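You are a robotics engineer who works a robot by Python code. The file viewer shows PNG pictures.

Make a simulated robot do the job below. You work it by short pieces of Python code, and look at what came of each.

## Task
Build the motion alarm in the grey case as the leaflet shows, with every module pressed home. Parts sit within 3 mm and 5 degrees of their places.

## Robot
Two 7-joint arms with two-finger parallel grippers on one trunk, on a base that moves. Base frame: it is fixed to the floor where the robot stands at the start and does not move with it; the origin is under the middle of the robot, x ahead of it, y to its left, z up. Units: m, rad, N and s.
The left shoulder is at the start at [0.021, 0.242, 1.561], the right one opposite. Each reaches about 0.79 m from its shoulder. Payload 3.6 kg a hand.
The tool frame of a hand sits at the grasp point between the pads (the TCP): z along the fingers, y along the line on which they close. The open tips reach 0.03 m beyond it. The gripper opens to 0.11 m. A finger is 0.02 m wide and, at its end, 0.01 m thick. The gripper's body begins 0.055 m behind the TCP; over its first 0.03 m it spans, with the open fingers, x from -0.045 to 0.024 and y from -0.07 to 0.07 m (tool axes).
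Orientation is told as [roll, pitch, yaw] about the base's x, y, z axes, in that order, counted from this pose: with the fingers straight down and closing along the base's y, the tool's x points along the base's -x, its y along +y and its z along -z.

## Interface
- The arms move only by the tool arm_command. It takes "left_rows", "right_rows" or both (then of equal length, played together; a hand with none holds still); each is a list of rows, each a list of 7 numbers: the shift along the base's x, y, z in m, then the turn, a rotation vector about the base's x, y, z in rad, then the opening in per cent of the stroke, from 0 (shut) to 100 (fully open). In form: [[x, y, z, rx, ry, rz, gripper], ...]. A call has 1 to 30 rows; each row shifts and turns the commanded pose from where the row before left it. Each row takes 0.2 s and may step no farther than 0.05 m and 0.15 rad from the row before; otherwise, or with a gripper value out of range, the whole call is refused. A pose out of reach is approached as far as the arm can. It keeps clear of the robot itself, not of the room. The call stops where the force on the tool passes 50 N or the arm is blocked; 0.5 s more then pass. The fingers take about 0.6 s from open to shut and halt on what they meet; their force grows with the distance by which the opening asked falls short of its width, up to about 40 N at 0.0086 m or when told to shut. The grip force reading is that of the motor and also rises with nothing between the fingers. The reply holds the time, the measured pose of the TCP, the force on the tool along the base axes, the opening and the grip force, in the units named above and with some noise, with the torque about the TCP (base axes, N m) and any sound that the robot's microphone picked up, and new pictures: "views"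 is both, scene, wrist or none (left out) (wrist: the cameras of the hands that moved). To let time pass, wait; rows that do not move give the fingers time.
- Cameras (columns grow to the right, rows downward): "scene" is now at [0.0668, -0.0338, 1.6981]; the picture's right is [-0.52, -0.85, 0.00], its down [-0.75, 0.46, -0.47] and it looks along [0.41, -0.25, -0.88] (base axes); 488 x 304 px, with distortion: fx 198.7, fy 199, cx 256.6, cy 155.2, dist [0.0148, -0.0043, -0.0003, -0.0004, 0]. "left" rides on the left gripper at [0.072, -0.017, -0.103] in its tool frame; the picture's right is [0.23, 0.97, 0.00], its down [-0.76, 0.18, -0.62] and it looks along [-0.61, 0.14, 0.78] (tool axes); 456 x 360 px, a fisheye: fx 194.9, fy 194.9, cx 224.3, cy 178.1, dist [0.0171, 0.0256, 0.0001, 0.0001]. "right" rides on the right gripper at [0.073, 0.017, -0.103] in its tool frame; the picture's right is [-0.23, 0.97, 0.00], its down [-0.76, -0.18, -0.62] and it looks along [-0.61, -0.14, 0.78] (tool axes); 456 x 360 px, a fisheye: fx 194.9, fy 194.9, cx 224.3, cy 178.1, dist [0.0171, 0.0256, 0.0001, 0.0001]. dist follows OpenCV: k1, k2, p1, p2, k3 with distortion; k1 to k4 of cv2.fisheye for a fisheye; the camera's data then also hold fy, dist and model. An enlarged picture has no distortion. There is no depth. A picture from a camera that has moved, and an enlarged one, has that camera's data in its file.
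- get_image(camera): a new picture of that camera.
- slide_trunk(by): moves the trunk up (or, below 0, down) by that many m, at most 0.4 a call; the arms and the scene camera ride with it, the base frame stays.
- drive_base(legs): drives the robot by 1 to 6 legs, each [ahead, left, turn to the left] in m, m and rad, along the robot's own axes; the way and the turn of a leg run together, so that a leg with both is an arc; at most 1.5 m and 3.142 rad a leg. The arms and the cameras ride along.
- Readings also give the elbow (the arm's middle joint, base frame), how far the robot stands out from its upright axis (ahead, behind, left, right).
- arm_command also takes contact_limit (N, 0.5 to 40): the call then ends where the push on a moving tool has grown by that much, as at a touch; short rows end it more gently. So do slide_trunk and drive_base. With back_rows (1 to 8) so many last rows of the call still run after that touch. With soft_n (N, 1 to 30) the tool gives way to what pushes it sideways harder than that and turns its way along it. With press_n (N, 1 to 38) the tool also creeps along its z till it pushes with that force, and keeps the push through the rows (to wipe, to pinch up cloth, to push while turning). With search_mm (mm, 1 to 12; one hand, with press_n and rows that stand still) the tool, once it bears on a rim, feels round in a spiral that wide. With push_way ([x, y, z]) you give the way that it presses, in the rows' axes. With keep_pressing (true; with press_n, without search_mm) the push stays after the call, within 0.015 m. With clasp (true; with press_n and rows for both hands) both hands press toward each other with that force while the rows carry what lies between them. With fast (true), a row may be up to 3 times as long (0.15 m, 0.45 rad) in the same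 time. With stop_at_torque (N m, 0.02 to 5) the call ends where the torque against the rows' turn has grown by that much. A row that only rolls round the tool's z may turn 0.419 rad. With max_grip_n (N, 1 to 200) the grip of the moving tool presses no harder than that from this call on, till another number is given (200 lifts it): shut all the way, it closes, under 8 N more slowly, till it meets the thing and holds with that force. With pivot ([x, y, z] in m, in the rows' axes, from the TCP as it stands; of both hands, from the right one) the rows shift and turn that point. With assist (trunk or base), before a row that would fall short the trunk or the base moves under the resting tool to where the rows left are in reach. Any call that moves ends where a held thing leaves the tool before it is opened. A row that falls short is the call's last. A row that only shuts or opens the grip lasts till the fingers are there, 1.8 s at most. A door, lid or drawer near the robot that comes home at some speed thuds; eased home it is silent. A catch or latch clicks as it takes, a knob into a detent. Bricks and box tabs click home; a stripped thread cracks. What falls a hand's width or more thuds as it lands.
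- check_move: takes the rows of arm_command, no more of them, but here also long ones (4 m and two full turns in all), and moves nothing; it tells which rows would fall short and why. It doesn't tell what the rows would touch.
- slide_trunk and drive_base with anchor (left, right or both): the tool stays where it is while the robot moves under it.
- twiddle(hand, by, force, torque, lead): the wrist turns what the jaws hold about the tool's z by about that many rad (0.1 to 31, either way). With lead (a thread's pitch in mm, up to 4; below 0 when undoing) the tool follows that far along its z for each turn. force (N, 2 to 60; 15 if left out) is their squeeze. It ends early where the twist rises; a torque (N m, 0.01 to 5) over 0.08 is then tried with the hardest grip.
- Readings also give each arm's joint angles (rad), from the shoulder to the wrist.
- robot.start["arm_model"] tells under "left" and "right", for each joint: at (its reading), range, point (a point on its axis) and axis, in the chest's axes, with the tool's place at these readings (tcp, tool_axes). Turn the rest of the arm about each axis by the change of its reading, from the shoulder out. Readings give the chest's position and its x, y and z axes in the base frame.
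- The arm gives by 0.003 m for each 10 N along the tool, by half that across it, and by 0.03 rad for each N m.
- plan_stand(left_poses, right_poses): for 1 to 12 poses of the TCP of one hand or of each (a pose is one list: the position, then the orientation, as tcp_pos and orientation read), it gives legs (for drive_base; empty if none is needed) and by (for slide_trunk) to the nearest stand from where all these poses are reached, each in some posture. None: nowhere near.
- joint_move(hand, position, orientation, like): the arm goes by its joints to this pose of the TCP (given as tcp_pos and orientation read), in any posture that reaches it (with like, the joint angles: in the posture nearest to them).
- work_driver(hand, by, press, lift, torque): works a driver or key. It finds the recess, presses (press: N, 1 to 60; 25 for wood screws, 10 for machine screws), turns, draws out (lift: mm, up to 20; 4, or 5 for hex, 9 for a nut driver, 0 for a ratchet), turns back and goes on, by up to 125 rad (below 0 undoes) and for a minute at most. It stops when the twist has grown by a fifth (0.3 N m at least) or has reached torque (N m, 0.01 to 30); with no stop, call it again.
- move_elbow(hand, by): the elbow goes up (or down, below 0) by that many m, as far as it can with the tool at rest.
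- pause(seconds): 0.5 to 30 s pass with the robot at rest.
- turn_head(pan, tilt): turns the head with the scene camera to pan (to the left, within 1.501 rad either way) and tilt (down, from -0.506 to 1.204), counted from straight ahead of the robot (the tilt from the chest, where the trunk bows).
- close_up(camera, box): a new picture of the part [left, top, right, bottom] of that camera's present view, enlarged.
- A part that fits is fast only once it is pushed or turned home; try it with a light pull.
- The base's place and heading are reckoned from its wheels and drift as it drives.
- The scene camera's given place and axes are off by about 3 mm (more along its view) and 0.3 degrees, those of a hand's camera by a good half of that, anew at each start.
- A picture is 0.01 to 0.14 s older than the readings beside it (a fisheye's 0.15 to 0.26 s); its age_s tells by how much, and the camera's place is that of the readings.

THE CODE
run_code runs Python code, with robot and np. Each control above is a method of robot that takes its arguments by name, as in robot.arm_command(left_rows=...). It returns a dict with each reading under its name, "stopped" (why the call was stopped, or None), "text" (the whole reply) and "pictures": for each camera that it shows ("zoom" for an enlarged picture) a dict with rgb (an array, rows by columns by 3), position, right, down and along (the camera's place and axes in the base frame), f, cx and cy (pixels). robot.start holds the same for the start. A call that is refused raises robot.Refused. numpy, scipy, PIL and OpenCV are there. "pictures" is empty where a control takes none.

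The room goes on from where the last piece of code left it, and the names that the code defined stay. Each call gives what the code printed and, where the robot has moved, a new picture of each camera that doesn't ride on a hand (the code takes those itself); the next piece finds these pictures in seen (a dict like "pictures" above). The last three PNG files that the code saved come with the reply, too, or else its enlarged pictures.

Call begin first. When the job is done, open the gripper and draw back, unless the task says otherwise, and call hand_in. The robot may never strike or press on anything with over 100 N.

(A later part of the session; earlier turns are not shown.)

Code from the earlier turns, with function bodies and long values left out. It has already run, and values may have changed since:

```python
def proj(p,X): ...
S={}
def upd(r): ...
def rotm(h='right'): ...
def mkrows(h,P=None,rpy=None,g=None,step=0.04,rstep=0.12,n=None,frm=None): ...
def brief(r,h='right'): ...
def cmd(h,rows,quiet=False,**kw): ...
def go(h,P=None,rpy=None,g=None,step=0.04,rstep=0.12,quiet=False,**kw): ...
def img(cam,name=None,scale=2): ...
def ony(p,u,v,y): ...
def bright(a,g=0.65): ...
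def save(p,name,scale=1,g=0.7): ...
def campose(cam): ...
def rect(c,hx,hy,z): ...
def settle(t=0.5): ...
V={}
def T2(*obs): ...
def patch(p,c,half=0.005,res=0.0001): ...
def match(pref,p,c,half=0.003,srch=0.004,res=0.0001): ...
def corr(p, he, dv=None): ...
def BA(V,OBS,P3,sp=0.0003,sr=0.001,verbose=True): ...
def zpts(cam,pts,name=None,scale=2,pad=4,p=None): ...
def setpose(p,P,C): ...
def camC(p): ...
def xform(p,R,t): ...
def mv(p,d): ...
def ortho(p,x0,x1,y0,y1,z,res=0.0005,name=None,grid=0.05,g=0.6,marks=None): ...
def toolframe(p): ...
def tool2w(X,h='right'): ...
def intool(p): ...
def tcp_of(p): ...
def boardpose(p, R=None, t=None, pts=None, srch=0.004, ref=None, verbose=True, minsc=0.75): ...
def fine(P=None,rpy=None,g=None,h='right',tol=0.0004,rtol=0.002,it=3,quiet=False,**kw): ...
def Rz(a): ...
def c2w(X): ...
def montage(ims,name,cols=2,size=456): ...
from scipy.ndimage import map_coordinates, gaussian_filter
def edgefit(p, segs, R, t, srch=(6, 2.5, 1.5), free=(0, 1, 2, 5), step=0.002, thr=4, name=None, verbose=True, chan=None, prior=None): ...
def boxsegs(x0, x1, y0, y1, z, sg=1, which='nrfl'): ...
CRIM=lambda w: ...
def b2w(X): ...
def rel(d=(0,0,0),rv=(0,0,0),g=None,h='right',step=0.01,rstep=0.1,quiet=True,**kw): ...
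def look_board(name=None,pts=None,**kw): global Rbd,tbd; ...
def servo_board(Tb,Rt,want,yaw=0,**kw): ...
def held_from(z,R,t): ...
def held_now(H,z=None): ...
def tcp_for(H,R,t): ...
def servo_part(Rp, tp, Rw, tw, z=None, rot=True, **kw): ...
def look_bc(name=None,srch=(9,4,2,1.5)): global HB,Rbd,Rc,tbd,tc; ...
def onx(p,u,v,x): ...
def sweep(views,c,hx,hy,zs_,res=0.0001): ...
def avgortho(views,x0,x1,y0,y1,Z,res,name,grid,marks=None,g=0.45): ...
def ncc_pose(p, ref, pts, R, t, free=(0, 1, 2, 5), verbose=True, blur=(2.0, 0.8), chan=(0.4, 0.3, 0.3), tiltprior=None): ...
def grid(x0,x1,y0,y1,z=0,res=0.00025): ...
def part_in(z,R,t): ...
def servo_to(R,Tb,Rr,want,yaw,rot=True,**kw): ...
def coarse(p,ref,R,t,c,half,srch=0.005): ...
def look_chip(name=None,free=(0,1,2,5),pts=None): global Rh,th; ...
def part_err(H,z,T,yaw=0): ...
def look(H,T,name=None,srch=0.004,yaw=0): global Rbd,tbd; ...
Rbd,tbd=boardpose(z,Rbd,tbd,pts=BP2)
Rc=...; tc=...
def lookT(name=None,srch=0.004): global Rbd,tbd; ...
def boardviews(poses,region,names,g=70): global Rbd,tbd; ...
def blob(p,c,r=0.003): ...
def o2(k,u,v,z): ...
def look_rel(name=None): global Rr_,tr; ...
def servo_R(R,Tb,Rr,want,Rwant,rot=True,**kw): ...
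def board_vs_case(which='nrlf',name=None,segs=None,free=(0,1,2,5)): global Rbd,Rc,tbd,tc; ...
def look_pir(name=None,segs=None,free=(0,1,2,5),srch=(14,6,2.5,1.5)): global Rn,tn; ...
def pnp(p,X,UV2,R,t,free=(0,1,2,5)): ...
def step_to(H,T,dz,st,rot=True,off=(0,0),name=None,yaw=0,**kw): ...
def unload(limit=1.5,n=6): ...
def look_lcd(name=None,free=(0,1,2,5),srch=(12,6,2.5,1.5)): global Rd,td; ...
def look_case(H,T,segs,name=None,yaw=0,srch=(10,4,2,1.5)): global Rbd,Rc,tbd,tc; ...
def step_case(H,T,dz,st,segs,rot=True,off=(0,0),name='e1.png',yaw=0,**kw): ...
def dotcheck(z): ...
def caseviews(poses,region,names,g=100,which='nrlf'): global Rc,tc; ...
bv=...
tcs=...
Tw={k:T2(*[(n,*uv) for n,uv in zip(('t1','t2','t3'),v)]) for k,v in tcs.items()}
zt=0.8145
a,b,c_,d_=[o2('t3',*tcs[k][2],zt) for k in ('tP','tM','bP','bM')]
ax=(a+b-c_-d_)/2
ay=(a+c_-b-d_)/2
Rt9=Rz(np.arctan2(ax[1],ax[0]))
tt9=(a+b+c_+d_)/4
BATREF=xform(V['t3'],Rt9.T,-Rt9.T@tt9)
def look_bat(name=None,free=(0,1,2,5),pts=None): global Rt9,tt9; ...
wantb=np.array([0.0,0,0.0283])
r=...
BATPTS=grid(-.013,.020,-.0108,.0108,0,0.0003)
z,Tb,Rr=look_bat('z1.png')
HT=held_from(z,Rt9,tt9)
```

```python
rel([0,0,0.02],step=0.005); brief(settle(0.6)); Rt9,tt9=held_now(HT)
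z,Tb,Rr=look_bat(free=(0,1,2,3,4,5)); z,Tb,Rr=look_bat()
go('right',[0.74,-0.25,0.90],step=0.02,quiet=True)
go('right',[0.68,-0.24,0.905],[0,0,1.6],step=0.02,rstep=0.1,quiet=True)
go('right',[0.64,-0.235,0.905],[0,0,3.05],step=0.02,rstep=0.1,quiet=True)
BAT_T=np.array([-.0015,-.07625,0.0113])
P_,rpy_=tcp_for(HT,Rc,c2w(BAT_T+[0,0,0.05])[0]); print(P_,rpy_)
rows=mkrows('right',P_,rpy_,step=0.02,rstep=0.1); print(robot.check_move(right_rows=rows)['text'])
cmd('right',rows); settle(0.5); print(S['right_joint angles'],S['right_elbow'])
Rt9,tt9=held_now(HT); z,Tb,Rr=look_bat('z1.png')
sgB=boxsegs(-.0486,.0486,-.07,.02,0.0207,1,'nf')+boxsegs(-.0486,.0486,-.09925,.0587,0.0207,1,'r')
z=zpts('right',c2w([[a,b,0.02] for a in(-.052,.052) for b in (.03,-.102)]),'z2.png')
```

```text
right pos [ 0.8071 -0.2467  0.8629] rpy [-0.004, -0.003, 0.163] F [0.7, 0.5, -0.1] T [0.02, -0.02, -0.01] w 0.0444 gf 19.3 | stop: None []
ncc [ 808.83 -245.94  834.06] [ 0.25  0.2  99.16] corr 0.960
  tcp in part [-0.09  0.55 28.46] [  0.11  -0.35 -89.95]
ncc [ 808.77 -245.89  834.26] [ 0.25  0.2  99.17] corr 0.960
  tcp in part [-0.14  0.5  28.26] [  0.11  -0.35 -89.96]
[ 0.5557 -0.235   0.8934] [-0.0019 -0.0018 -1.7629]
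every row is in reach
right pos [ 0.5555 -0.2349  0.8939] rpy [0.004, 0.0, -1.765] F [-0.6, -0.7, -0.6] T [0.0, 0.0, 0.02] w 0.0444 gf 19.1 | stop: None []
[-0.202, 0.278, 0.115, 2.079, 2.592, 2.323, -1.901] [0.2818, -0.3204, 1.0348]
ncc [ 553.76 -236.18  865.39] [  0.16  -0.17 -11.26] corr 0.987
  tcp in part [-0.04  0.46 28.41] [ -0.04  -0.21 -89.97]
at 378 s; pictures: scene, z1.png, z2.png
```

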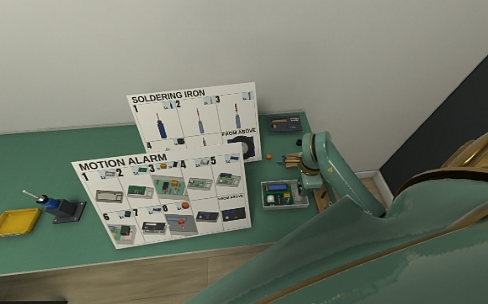

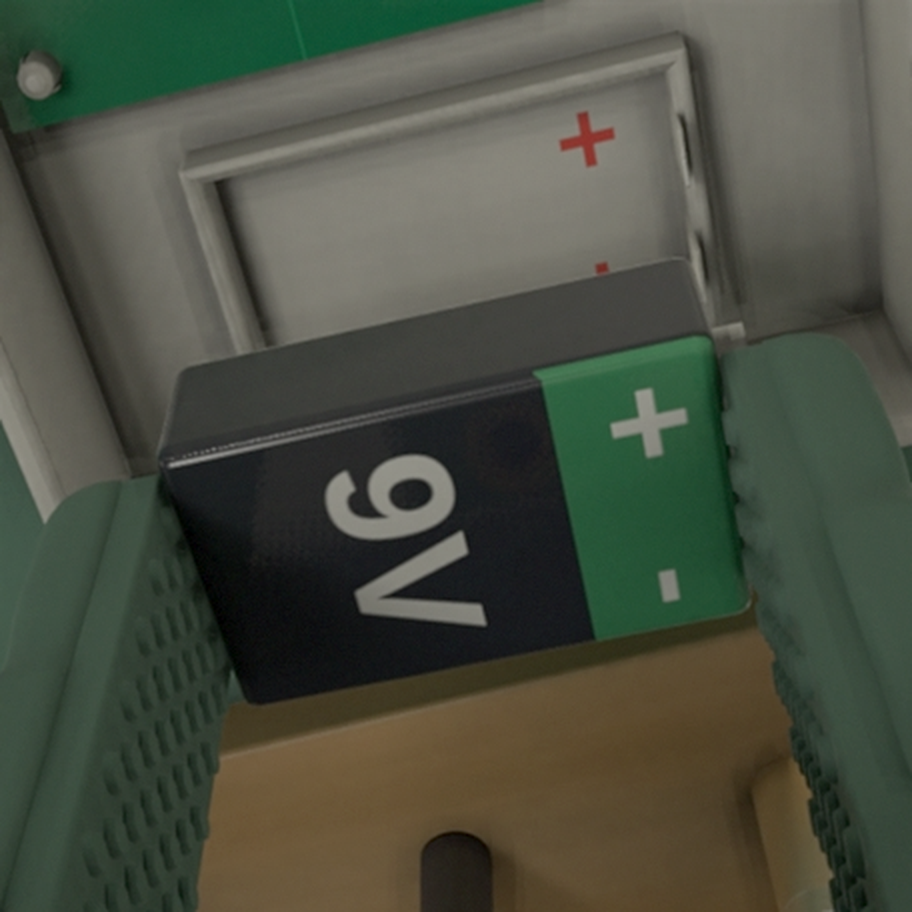

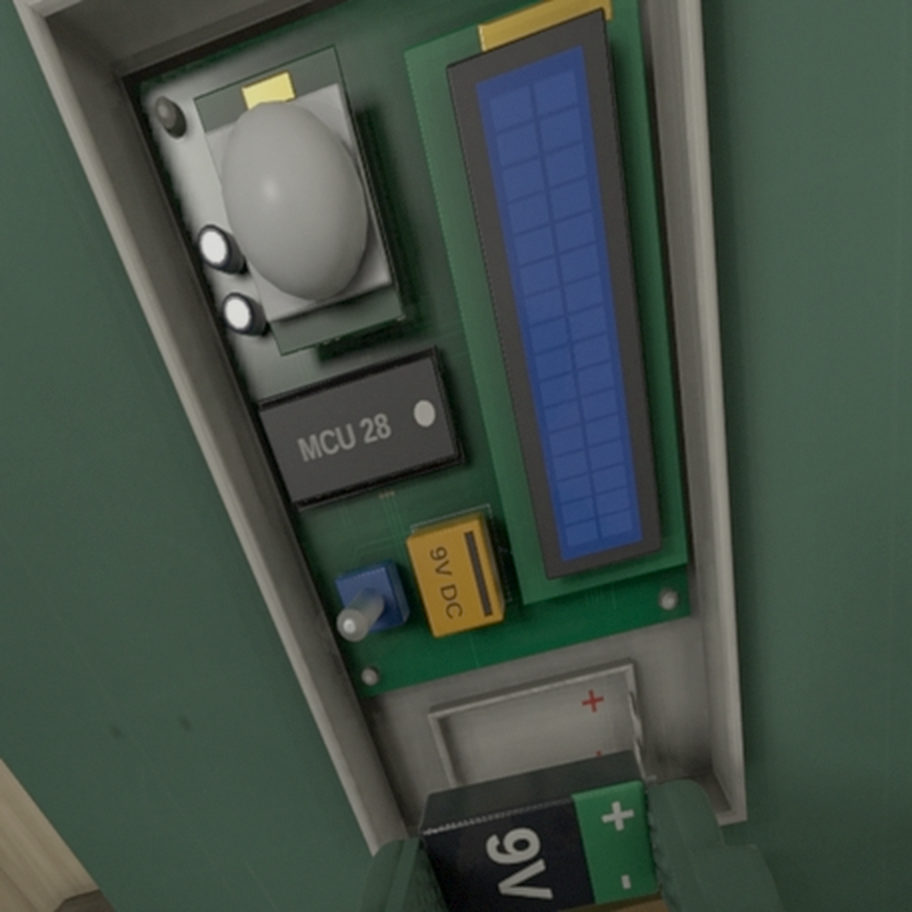

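```python
def look_case2(H,T,segs,region,name=None,yaw=0,srch=(12,5,2,1.5)):
    global Rc,tc,Rbd,tbd
    z=zpts('right',c2w(region))
    Rc,tc=edgefit(z,segs,Rc,tc,srch=srch,free=(0,1,2,5),name=name); Rbd,tbd=Rc.copy(),tc.copy()
    return (z,*part_err(H,z,T,yaw))
regB=[[a,b,0.02] for a in(-.052,.052) for b in (-.03,-.102)]
sgB=boxsegs(-.0486,.0486,-.075,-.02,0.0207,1,'nf')+[((-.034,-.0524,0),(.034,-.0524,0),-1)]
def plus_check(z):
    q=xform(z,Rc.T,-Rc.T@tc); X=grid(.010,.0215,-.0745,-.064,-.0057,0.00005); uv=proj(q,X); a=q['rgb'].astype(float)
    g=map_coordinates(a[:,:,0]-a[:,:,1],[uv[:,1],uv[:,0]],order=1); m=g>g.max()/2; print('   plus at',np.round(X[m].mean(0)*1000,2),m.sum())
plus_check(setpose(bv[0],Rc@bv[0]['position']+tc,Rc@camC(bv[0])))
st=look_case2(HT,BAT_T,sgB,regB,'e1.png'); plus_check(st[0])
for dz in (0.032,0.02):
    z,Rp,tp,d,e=st
    r=servo_part(Rp,tp,Rc,c2w(BAT_T+[0,0,dz])[0],z,contact_limit=6,step=0.005)
    st=look_case2(HT,BAT_T,sgB,regB,'e1.png'); plus_check(st[0])
    if r['stopped']: break
```

```text
plus at [ 15.67 -69.26  -5.7 ] 4940
fit [ 568.99 -161.66  804.58] [  0.     0.   -11.09] n 88/88 med 0.03 px
  part off its seat [ 0.9   0.19 49.56] [ 0.06 -0.24 -0.12]
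   plus at [ 15.73 -68.89  -5.7 ] 4538
fit [ 568.47 -161.05  804.12] [  0.     0.   -11.05] n 88/88 med 0.04 px
  part off its seat [ 0.61 -0.45 32.99] [0.21 0.31 0.34]
   plus at [ 15.7  -68.83  -5.7 ] 4614
fit [ 569.07 -160.62  805.59] [  0.    0.  -11.1] n 88/88 med 0.04 px
  part off its seat [ 0.35  0.27 19.74] [-0.25  0.04 -0.1 ]
   plus at [ 15.72 -68.67  -5.7 ] 4896
at 381 s; pictures: scene, e1.png
```

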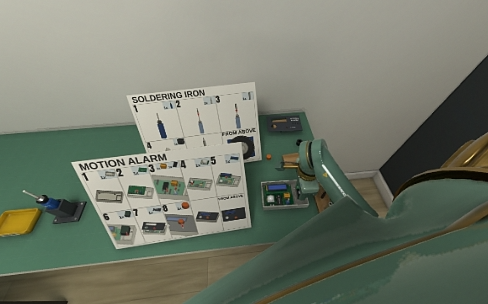

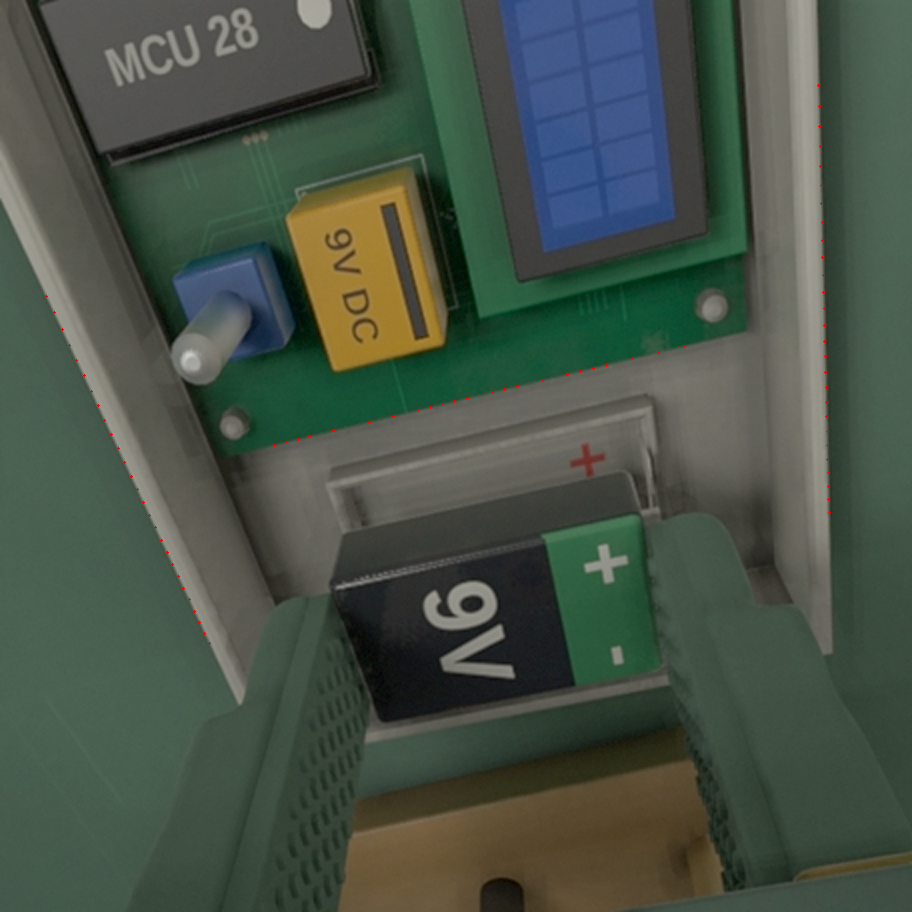

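```python
sgB=boxsegs(-.0486,.0486,-.075,-.02,0.0207,1,'nf')+boxsegs(-.018,.014,-.09925,.0587,0.0207,1,'r')
st=look_case2(HT,BAT_T,sgB,regB,'e1.png'); plus_check(st[0])
for dz in (0.011,0.008,0.005,0.002):
    z,Rp,tp,d,e=st
    r=servo_part(Rp,tp,Rc,c2w(BAT_T+[0,0,dz])[0],z,rot=dz>0.01,contact_limit=5,step=0.002 if dz>0.007 else 0.001)
    print('   F',S['right_wrist_force'],[l for l in r['text'].split('\n') if 'heard' in l])
    st=look_case2(HT,BAT_T,sgB,regB,'e1.png')
    if r['stopped']: break
```

```text
fit [ 569.19 -160.07  805.57] [  0.     0.   -11.11] n 70/70 med 0.04 px
  part off its seat [ 0.36 -0.29 19.76] [-0.25  0.04 -0.09]
   plus at [ 15.72 -69.19  -5.7 ] 4839
   F [0.3, -0.2, -0.6] []
fit [ 570.33 -160.63  804.77] [  0.     0.   -11.17] n 70/70 med 0.05 px
  part off its seat [-0.34 -0.07  9.88] [ 0.25 -0.09 -0.11]
   F [0.8, 0.3, 0.4] []
fit [ 569.93 -160.79  805.13] [  0.     0.   -11.27] n 70/70 med 0.04 px
  part off its seat [0.37 0.46 8.55] [ 0.21 -0.14  0.06]
right pos [ 0.5538 -0.2343  0.852 ] rpy [0.002, 0.002, -1.765] F [0.1, 0.1, 0.3] T [0.01, -0.04, 0.06] w 0.0444 gf 19.1 | stop: stopped in row 4 (right hand): the force on the tool changed by as much as was asked; the commanded pose now lies on the row's line, as far along as the tool got ["stopped in row 4 (right hand): the force on the tool changed by as much as was asked; the commanded pose now lies on the row's line, as far along as the tool got"]
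   F [-0.3, 1.0, -0.4] []
fit [ 569.24 -161.91  804.37] [  0.     0.   -11.58] n 70/70 med 0.02 px
  part off its seat [0.3  0.47 6.56] [ 0.27 -0.34  0.5 ]
at 386 s; pictures: scene, e1.png
```

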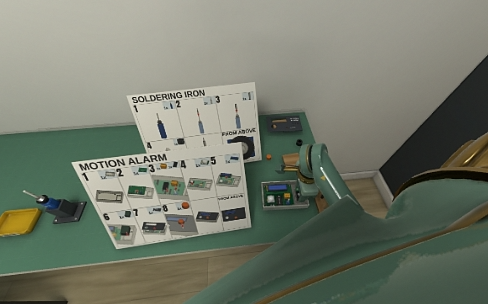

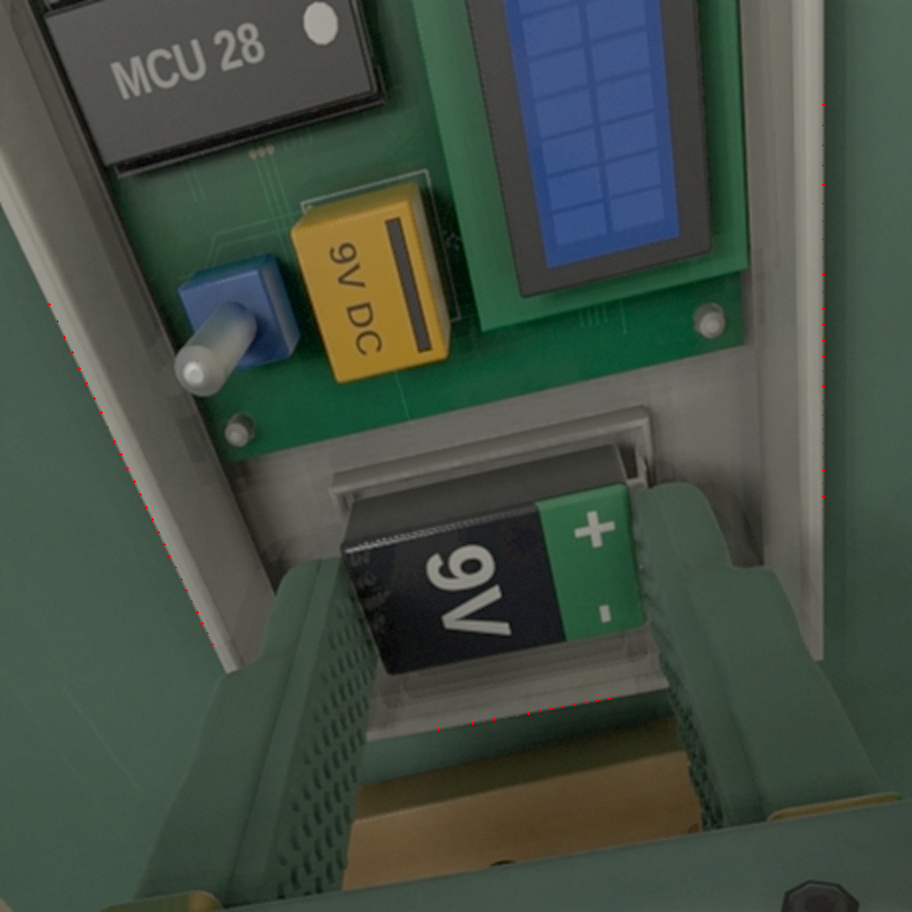

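```python
z2_=zpts('right',c2w(rect([0,-.073],0.03,0.018,0.006)),'z2.png')
q=xform(z2_,Rc.T,-Rc.T@tc); print(q['position'])
ortho(q,-.035,.035,-.105,-.05,0.0005,0.00007,'o1.png',0.002,0.55);
Rt9,tt9=held_now(HT,z2_); Rt9,tt9=ncc_pose(z2_,BATREF,BATPTS,Rt9,tt9,free=(0,1,2,3,4,5),chan=(.6,.2,.2)); part_in(z2_,Rt9,tt9); print((tt9-tc)@Rc*1000)
ortho(bv[0],-.035,.035,-.105,-.05,0.0005,0.00007,'o2.png',0.002,0.55); print(bv[0]['position'])
```

```text
[ 0.0123 -0.0029  0.1493]
ncc [ 552.92 -235.88  822.39] [  0.42  -0.74 -10.96] corr 0.988
  tcp in part [ 0.13  0.44 28.21] [ -0.5   -0.25 -90.14]
[ -1.1484 -75.7417  18.0187]
[-0.0093 -0.1029  0.2035]
at 386 s; pictures: z2.png, o1.png, o2.png
```

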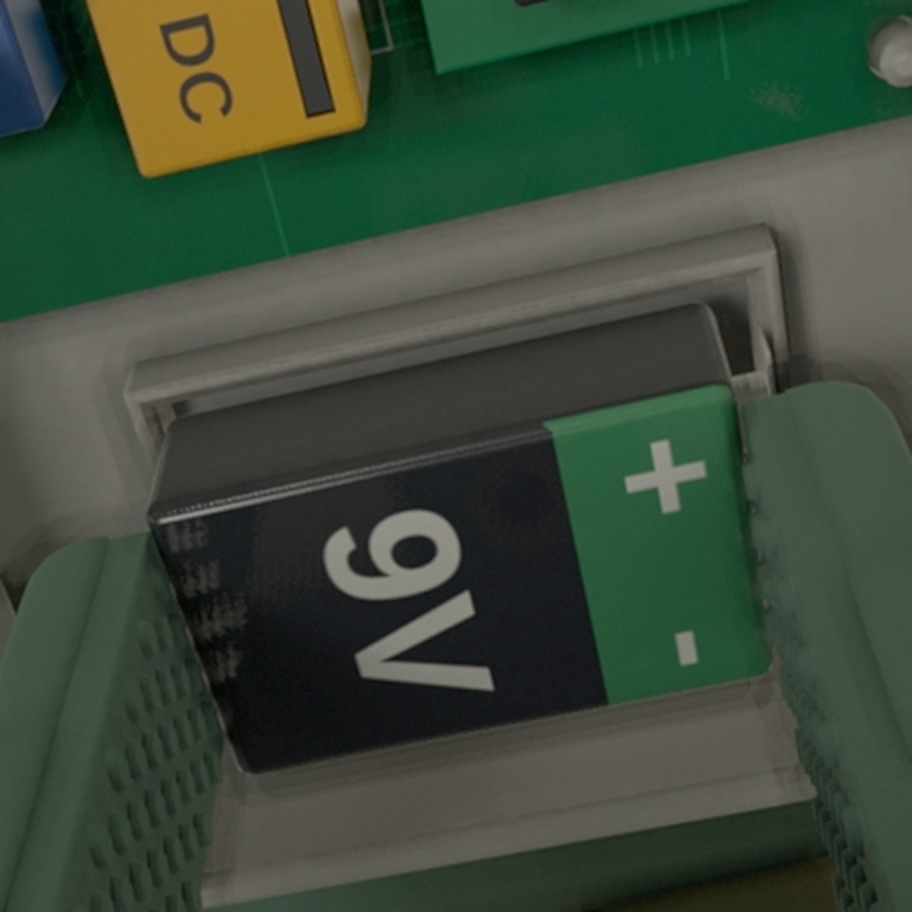

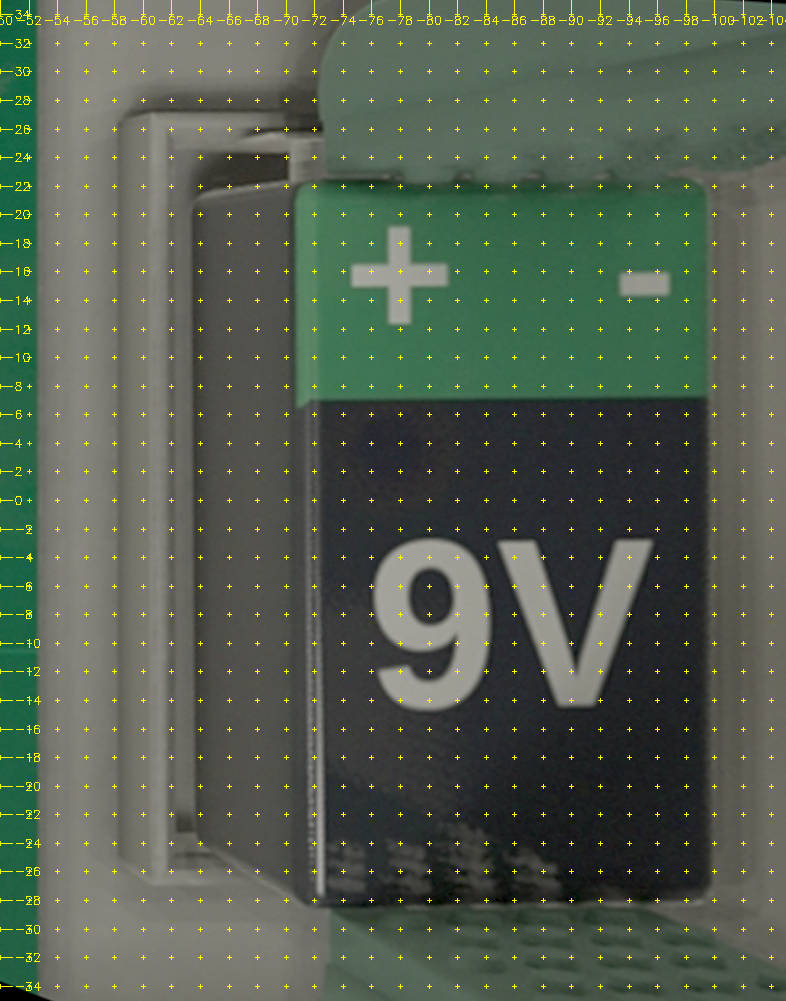

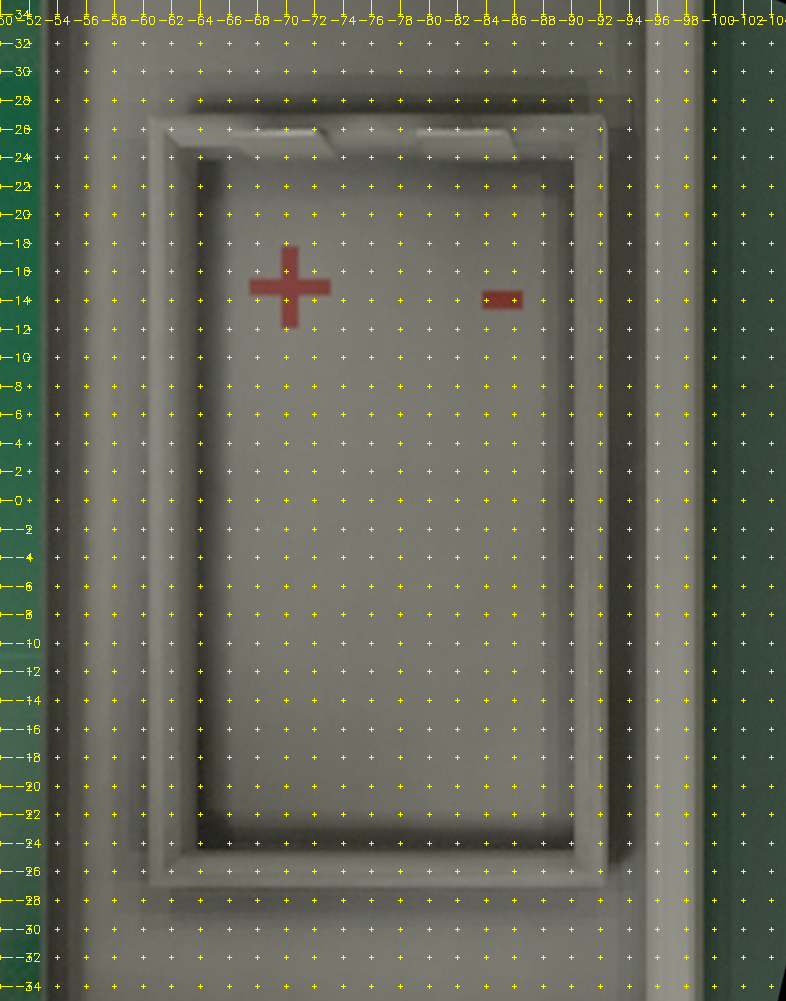

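```python
BAT_T=np.array([-.0020,-.07625,0.0113])
for dz in (0.0085,0.008,0.0055,0.003):
    z,Rp,tp,d,e=look_case2(HT,BAT_T,sgB,regB,'e1.png')
    if dz==0.008 and np.abs(d[:2]).max()<0.0003: continue
    r=servo_part(Rp,tp,Rc,c2w(BAT_T+[0,0,dz])[0],z,rot=dz>0.0082,contact_limit=6,step=0.001)
    print('   F',S['right_wrist_force'],[l for l in r['text'].split('\n') if 'heard' in l])
    if r['stopped']: break
st=look_case2(HT,BAT_T,sgB,regB,'e1.png')
```

```text
fit [ 569.25 -161.91  804.39] [  0.     0.   -11.57] n 70/70 med 0.02 px
  part off its seat [0.79 0.47 6.54] [ 0.27 -0.34  0.49]
   F [0.0, -0.1, -0.3] []
fit [ 567.96 -161.33  805.84] [  0.    0.  -11.7] n 70/70 med 0.03 px
  part off its seat [1.05 0.75 9.21] [-0.18  0.08  0.3 ]
   F [0.2, 1.5, 0.7] []
fit [ 568.9  -162.43  805.17] [  0.     0.   -12.12] n 70/70 med 0.03 px
  part off its seat [0.86 0.49 8.92] [-0.07  0.05  0.59]
   F [2.0, 1.5, 3.3] []
fit [ 567.96 -162.57  803.66] [  0.    0.  -12.3] n 70/70 med 0.05 px
  part off its seat [0.83 0.5  6.  ] [-0.01 -0.13  0.82]
   F [1.5, 2.0, 7.0] []
fit [ 568.49 -162.99  804.22] [  0.     0.   -12.34] n 70/70 med 0.04 px
  part off its seat [0.81 0.52 4.27] [-0.04 -0.17  0.86]
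at 392 s; pictures: scene, e1.png
```

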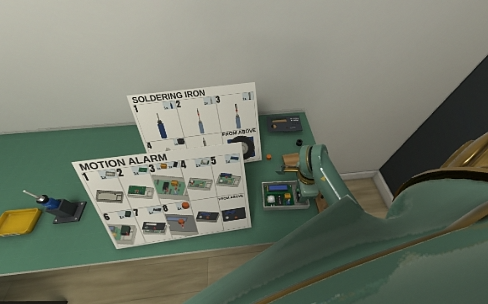

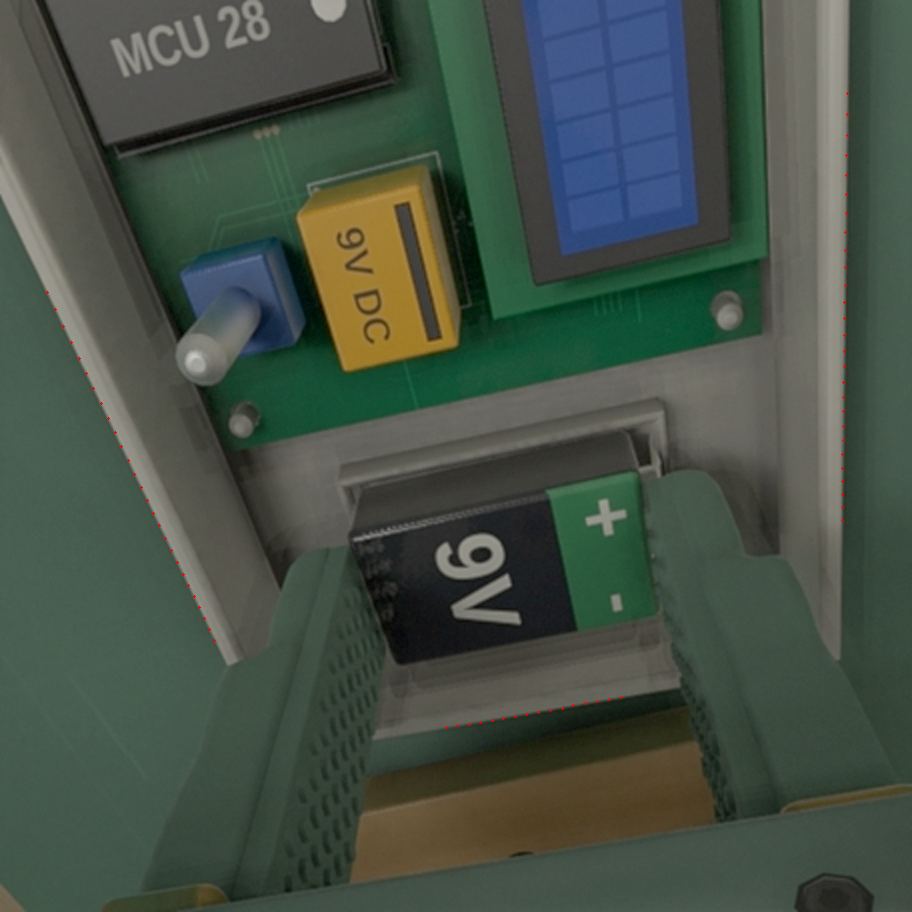

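```python
brief(settle(0.6))
z2_=zpts('right',c2w(rect([0,-.073],0.03,0.018,0.006)),'z2.png')
q=xform(z2_,Rc.T,-Rc.T@tc); print(q['position'])
ortho(q,-.035,.035,-.105,-.05,0.0005,0.00007,'o1.png',0.005,0.55);
Rt9,tt9=held_now(HT,z2_); Rt9,tt9=ncc_pose(z2_,BATREF,BATPTS,Rt9,tt9,free=(0,1,2,3,4,5),chan=(.6,.2,.2)); part_in(z2_,Rt9,tt9); print((tt9-tc)@Rc*1000)
zr=zpts('scene',c2w(rect([0,-.06],0.06,0.06,0.01)),'z3.png')
```

```text
right pos [ 0.5502 -0.2354  0.8492] rpy [0.001, -0.003, -1.769] F [2.2, 1.8, 6.8] T [0.04, -0.06, 0.03] w 0.0444 gf 19.8 | stop: None []
[ 0.0123 -0.0022  0.1465]
ncc [ 551.15 -236.81  819.77] [  0.14  -0.56 -11.38] corr 0.987
  tcp in part [ 0.15  0.47 28.29] [ -0.5   -0.29 -90.14]
[ -1.1634 -75.8134  15.5562]
at 392 s; pictures: scene, z2.png, o1.png, z3.png
```

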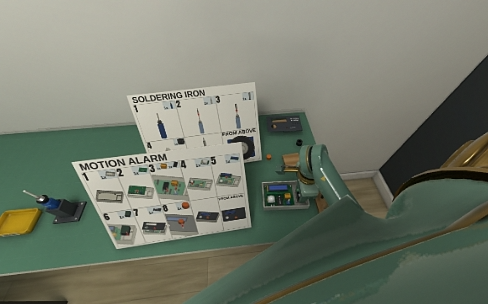

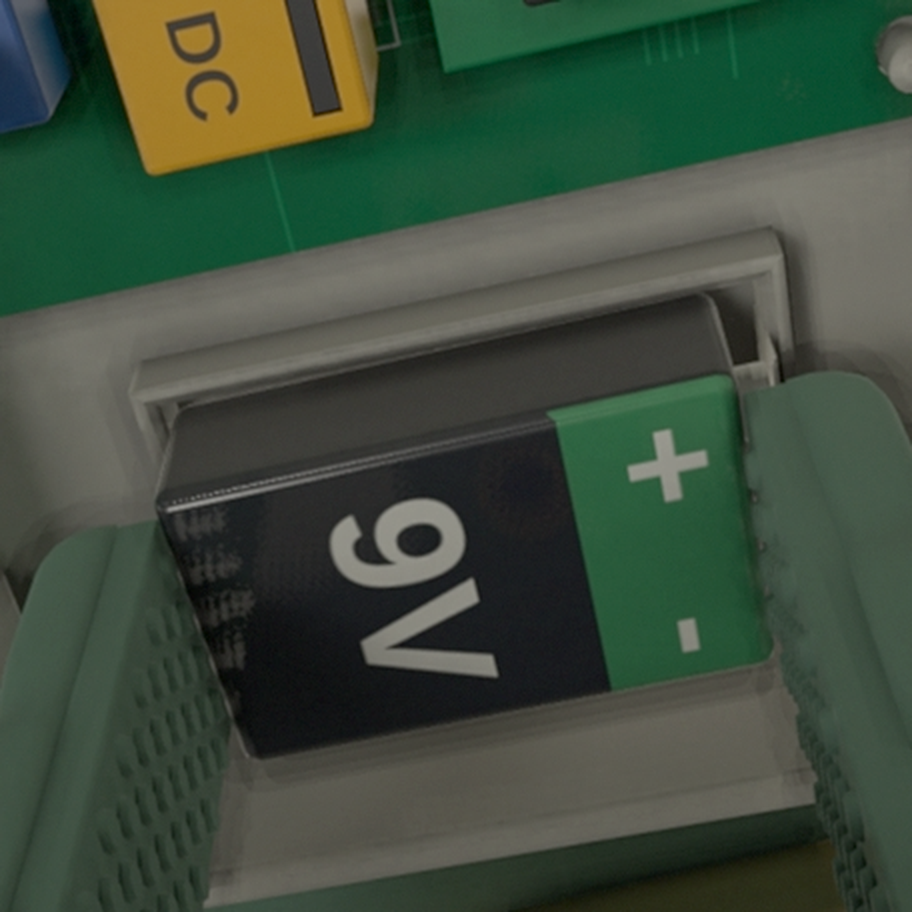

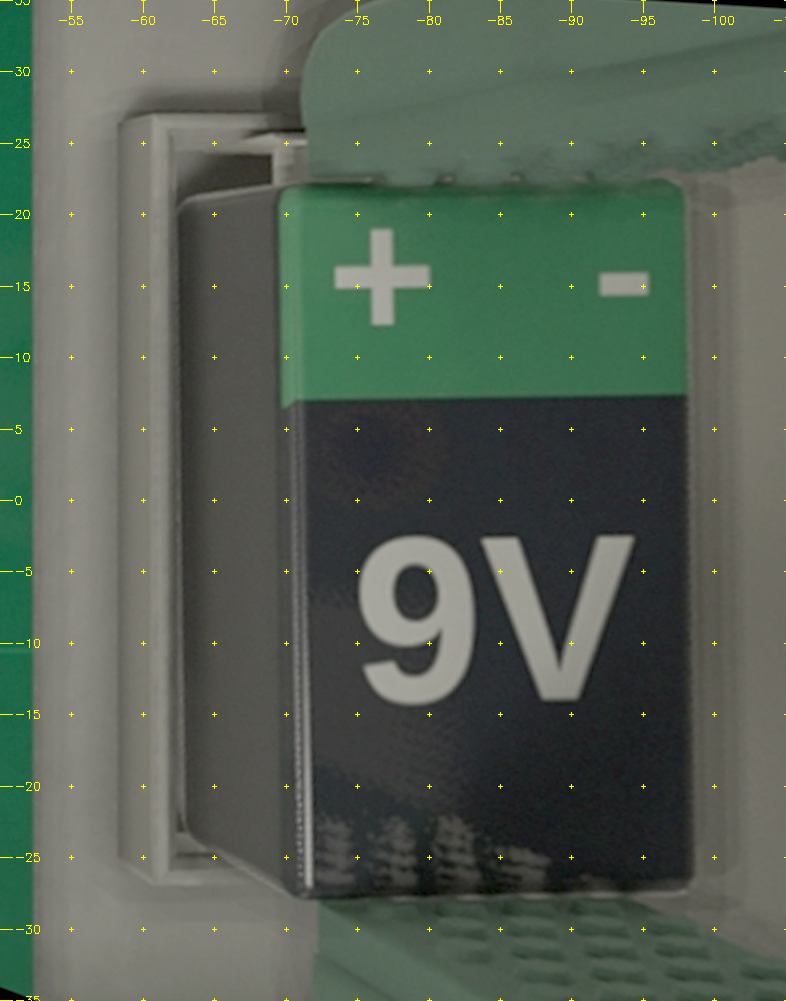

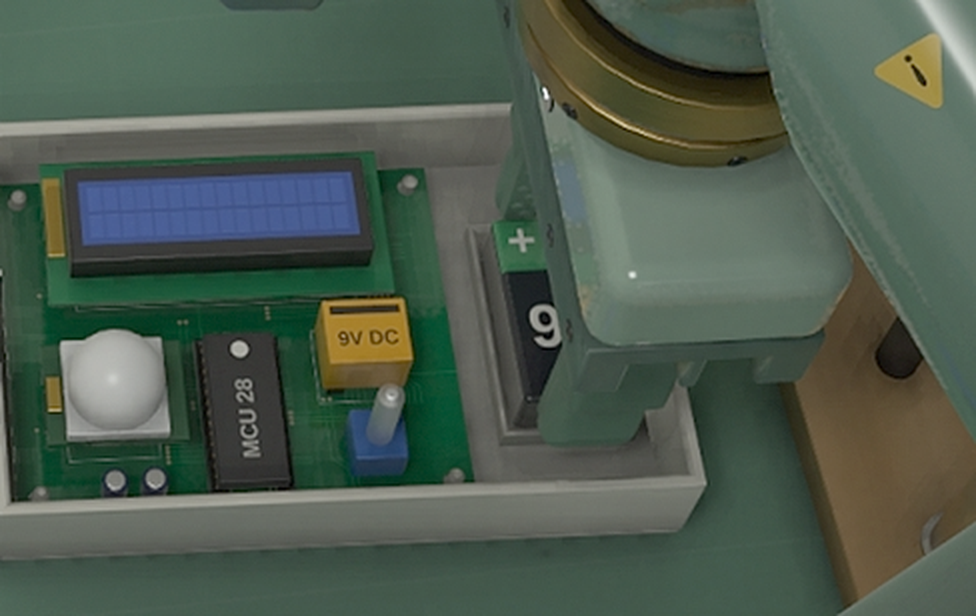

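```python
rel([0,0,0.003],step=0.001); brief(settle(0.6))
BAT_T=np.array([-.0012,-.0759,0.0113])
z,Rp,tp,d,e=look_case2(HT,BAT_T,sgB,regB,'e1.png')
for dz in (0.0055,0.003,0.0005):
    r=servo_part(Rp,tp,Rc,c2w(BAT_T+[0,0,dz])[0],z,rot=abs(e[2])>0.004,contact_limit=6,step=0.001)
    print('   F',S['right_wrist_force'],[l for l in r['text'].split('\n') if 'heard' in l])
    z,Rp,tp,d,e=look_case2(HT,BAT_T,sgB,regB,'e1.png')
    if r['stopped'] or S['right_wrist_force'][2]>4: break
```

```text
right pos [ 0.5501 -0.2362  0.8499] rpy [-0.003, -0.006, -1.769] F [-1.1, -0.7, -0.4] T [-0.04, 0.01, 0.05] w 0.0444 gf 19.8 | stop: None []
fit [ 566.12 -162.5   805.47] [  0.     0.   -12.37] n 70/70 med 0.03 px
  part off its seat [0.12 0.24 4.28] [-0.18  0.14  0.87]
   F [-1.2, 0.0, -2.2] []
fit [ 566.65 -163.93  806.5 ] [  0.     0.   -12.94] n 70/70 med 0.11 px
  part off its seat [0.16 0.3  4.74] [0.15 0.15 0.62]
   F [0.8, 0.6, 1.8] []
fit [ 568.   -165.01  805.56] [  0.     0.   -13.28] n 70/70 med 0.03 px
  part off its seat [-0.07  0.38  4.66] [-0.29 -0.47  0.34]
right pos [ 0.5494 -0.2364  0.8474] rpy [-0.003, -0.005, -1.804] F [0.0, -0.6, -1.0] T [-0.03, -0.02, -0.01] w 0.0444 gf 18.9 | stop: stopped in row 5 (right hand): the force on the tool changed by as much as was asked; the commanded pose now lies on the row's line, as far along as the tool got ["stopped in row 5 (right hand): the force on the tool changed by as much as was asked; the commanded pose now lies on the row's line, as far along as the tool got"]
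   F [0.0, -0.1, -2.0] []
fit [ 567.75 -165.48  804.53] [  0.     0.   -13.14] n 70/70 med 0.04 px
  part off its seat [0.12 0.27 3.14] [-0.21  0.03 -0.17]
at 398 s; pictures: scene, e1.png
```

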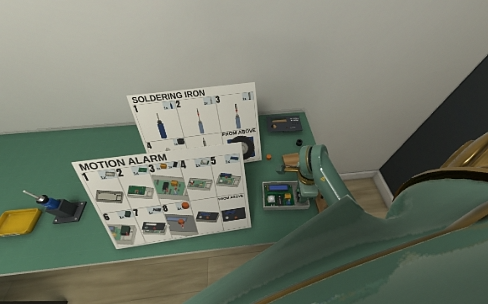

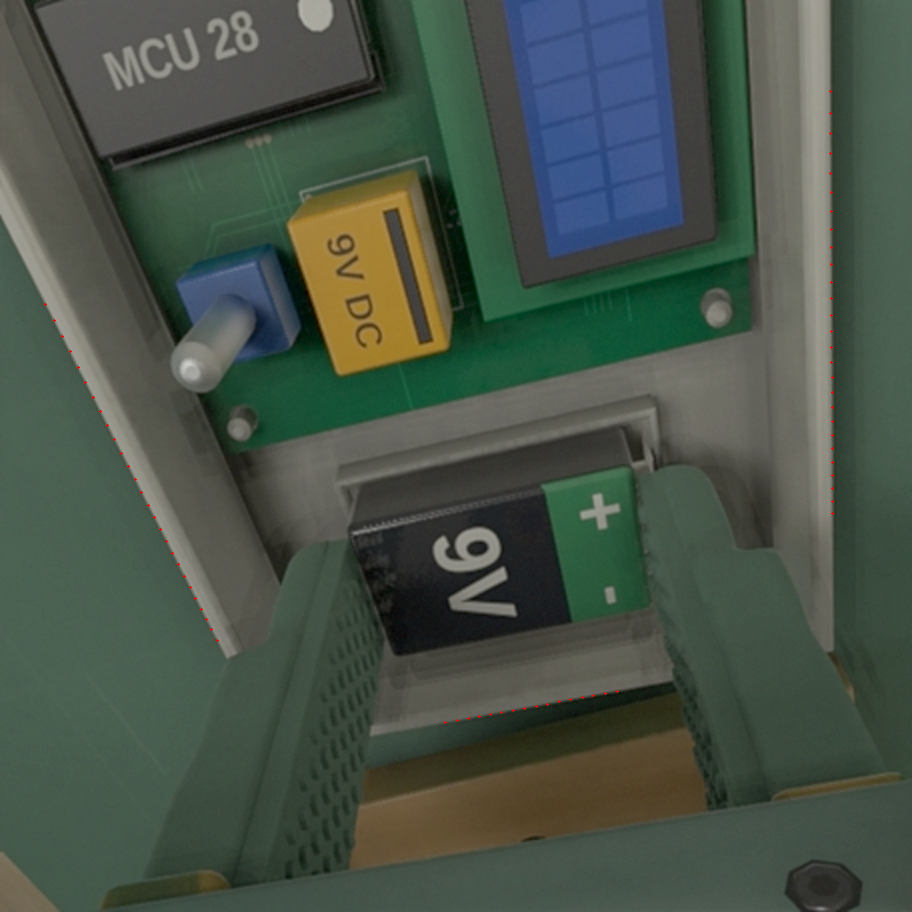

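```python
r=cmd('right',[[0,0,0,0,0,0,0]]*12,press_n=12); st=look_case2(HT,BAT_T,sgB,regB,'e1.png')
z2_=zpts('right',c2w(rect([0,-.073],0.03,0.018,0.006)),'z2.png')
Rt9,tt9=held_now(HT,z2_); Rt9,tt9=ncc_pose(z2_,BATREF,BATPTS,Rt9,tt9,free=(0,1,2,3,4,5),chan=(.6,.2,.2)); part_in(z2_,Rt9,tt9); print((tt9-tc)@Rc*1000)
```

```text
right pos [ 0.5497 -0.2372  0.8452] rpy [-0.002, -0.002, -1.805] F [-1.4, -0.7, 14.2] T [-0.09, 0.15, 0.04] w 0.0444 gf 19.6 | stop: None ['heard: snap']
fit [ 566.61 -164.61  805.23] [  0.    0.  -13.1] n 70/70 med 0.03 px
  part off its seat [0.13 0.29 0.89] [ 0.04 -0.04 -0.27]
ncc [ 548.46 -237.98  817.51] [  0.17  -0.43 -13.24] corr 0.985
  tcp in part [ 0.17  0.44 28.27] [ -0.5   -0.23 -90.15]
[ -1.0554 -75.5792  12.2874]
at 401 s; pictures: scene, e1.png, z2.png
```

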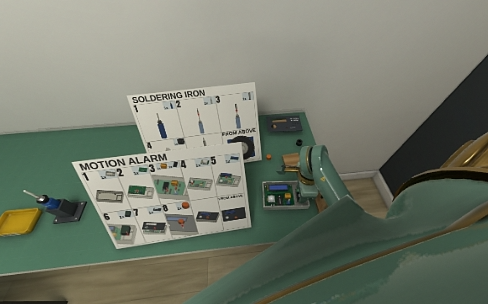

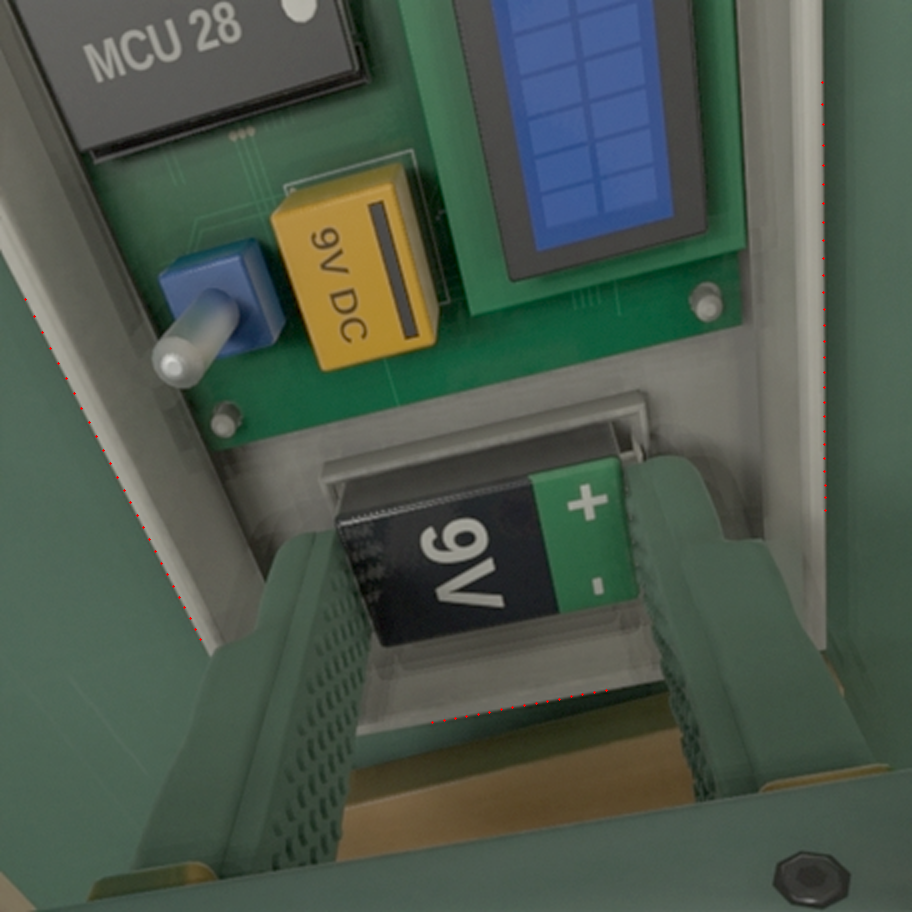

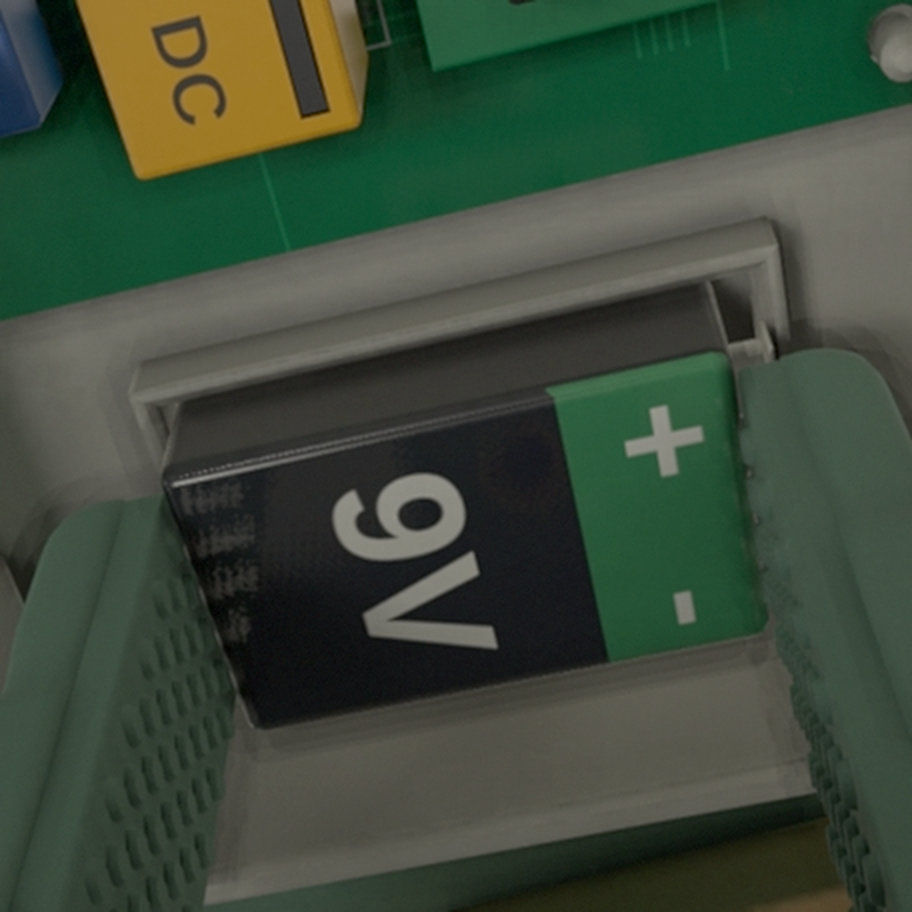

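```python
unload()
cmd('right',[[0,0,0,0,0,0,45]]); settle(0.5)
rel([0,0,0.06],step=0.008,quiet=False)
go('right',[0.62,-0.22,0.91],[0,0,2.9],g=100,step=0.02,rstep=0.1,quiet=True)
go('right',[0.60,-0.20,0.905],[0,0,1.35],step=0.02,rstep=0.1,quiet=True); settle()
z=zpts('right',c2w([[a,b,0.02] for a in(-.052,.052) for b in (.062,-.102)]),'z3.png')
Rc,tc=edgefit(z,CRIM('nrlf'),Rc,tc,srch=(12,4,2,1.5),free=(0,1,2,5)); dotcheck(z)
go('right',[0.77,-0.285,0.90],[0,-0.35,-0.15],step=0.02,rstep=0.1); settle(); print(S['right_joint angles'],S['right_elbow'])
p=img('right','r.png')
V['lid2']=zpts('right',rect([0.885,-0.285],0.055,0.09,0.815),'z1.png',p=p)
```

```text
right pos [ 0.5512 -0.2361  0.8465] rpy [-0.003, -0.001, -1.801] F [-0.2, -1.3, -0.9] T [-0.06, 0.0, 0.02] w 0.0444 gf 19.4 | stop: None []
right pos [ 0.5511 -0.237   0.8469] rpy [-0.003, -0.003, -1.801] F [0.4, 0.1, 0.3] T [0.0, 0.0, 0.03] w 0.0515 gf 0.0 | stop: None []
right pos [ 0.55   -0.2364  0.9067] rpy [-0.003, -0.003, -1.801] F [0.2, -0.2, 0.9] T [0.03, 0.0, 0.01] w 0.0496 gf 0.0 | stop: None []
fit [ 568.27 -161.63  803.6 ] [  0.     0.   -12.99] n 226/252 med 0.05 px
   chip dot off [ 0.02  0.23 -0.  ]
right pos [ 0.7704 -0.2865  0.9002] rpy [0.008, -0.356, -0.158] F [0.3, 1.0, 0.3] T [0.02, 0.0, 0.0] w 0.11 gf 0.1 | stop: None []
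[0.536, -0.175, 0.848, 1.497, 2.313, 1.641, 2.274] [0.4476, -0.1441, 1.0665]
at 420 s; pictures: scene, z3.png, r.png, z1.png
```

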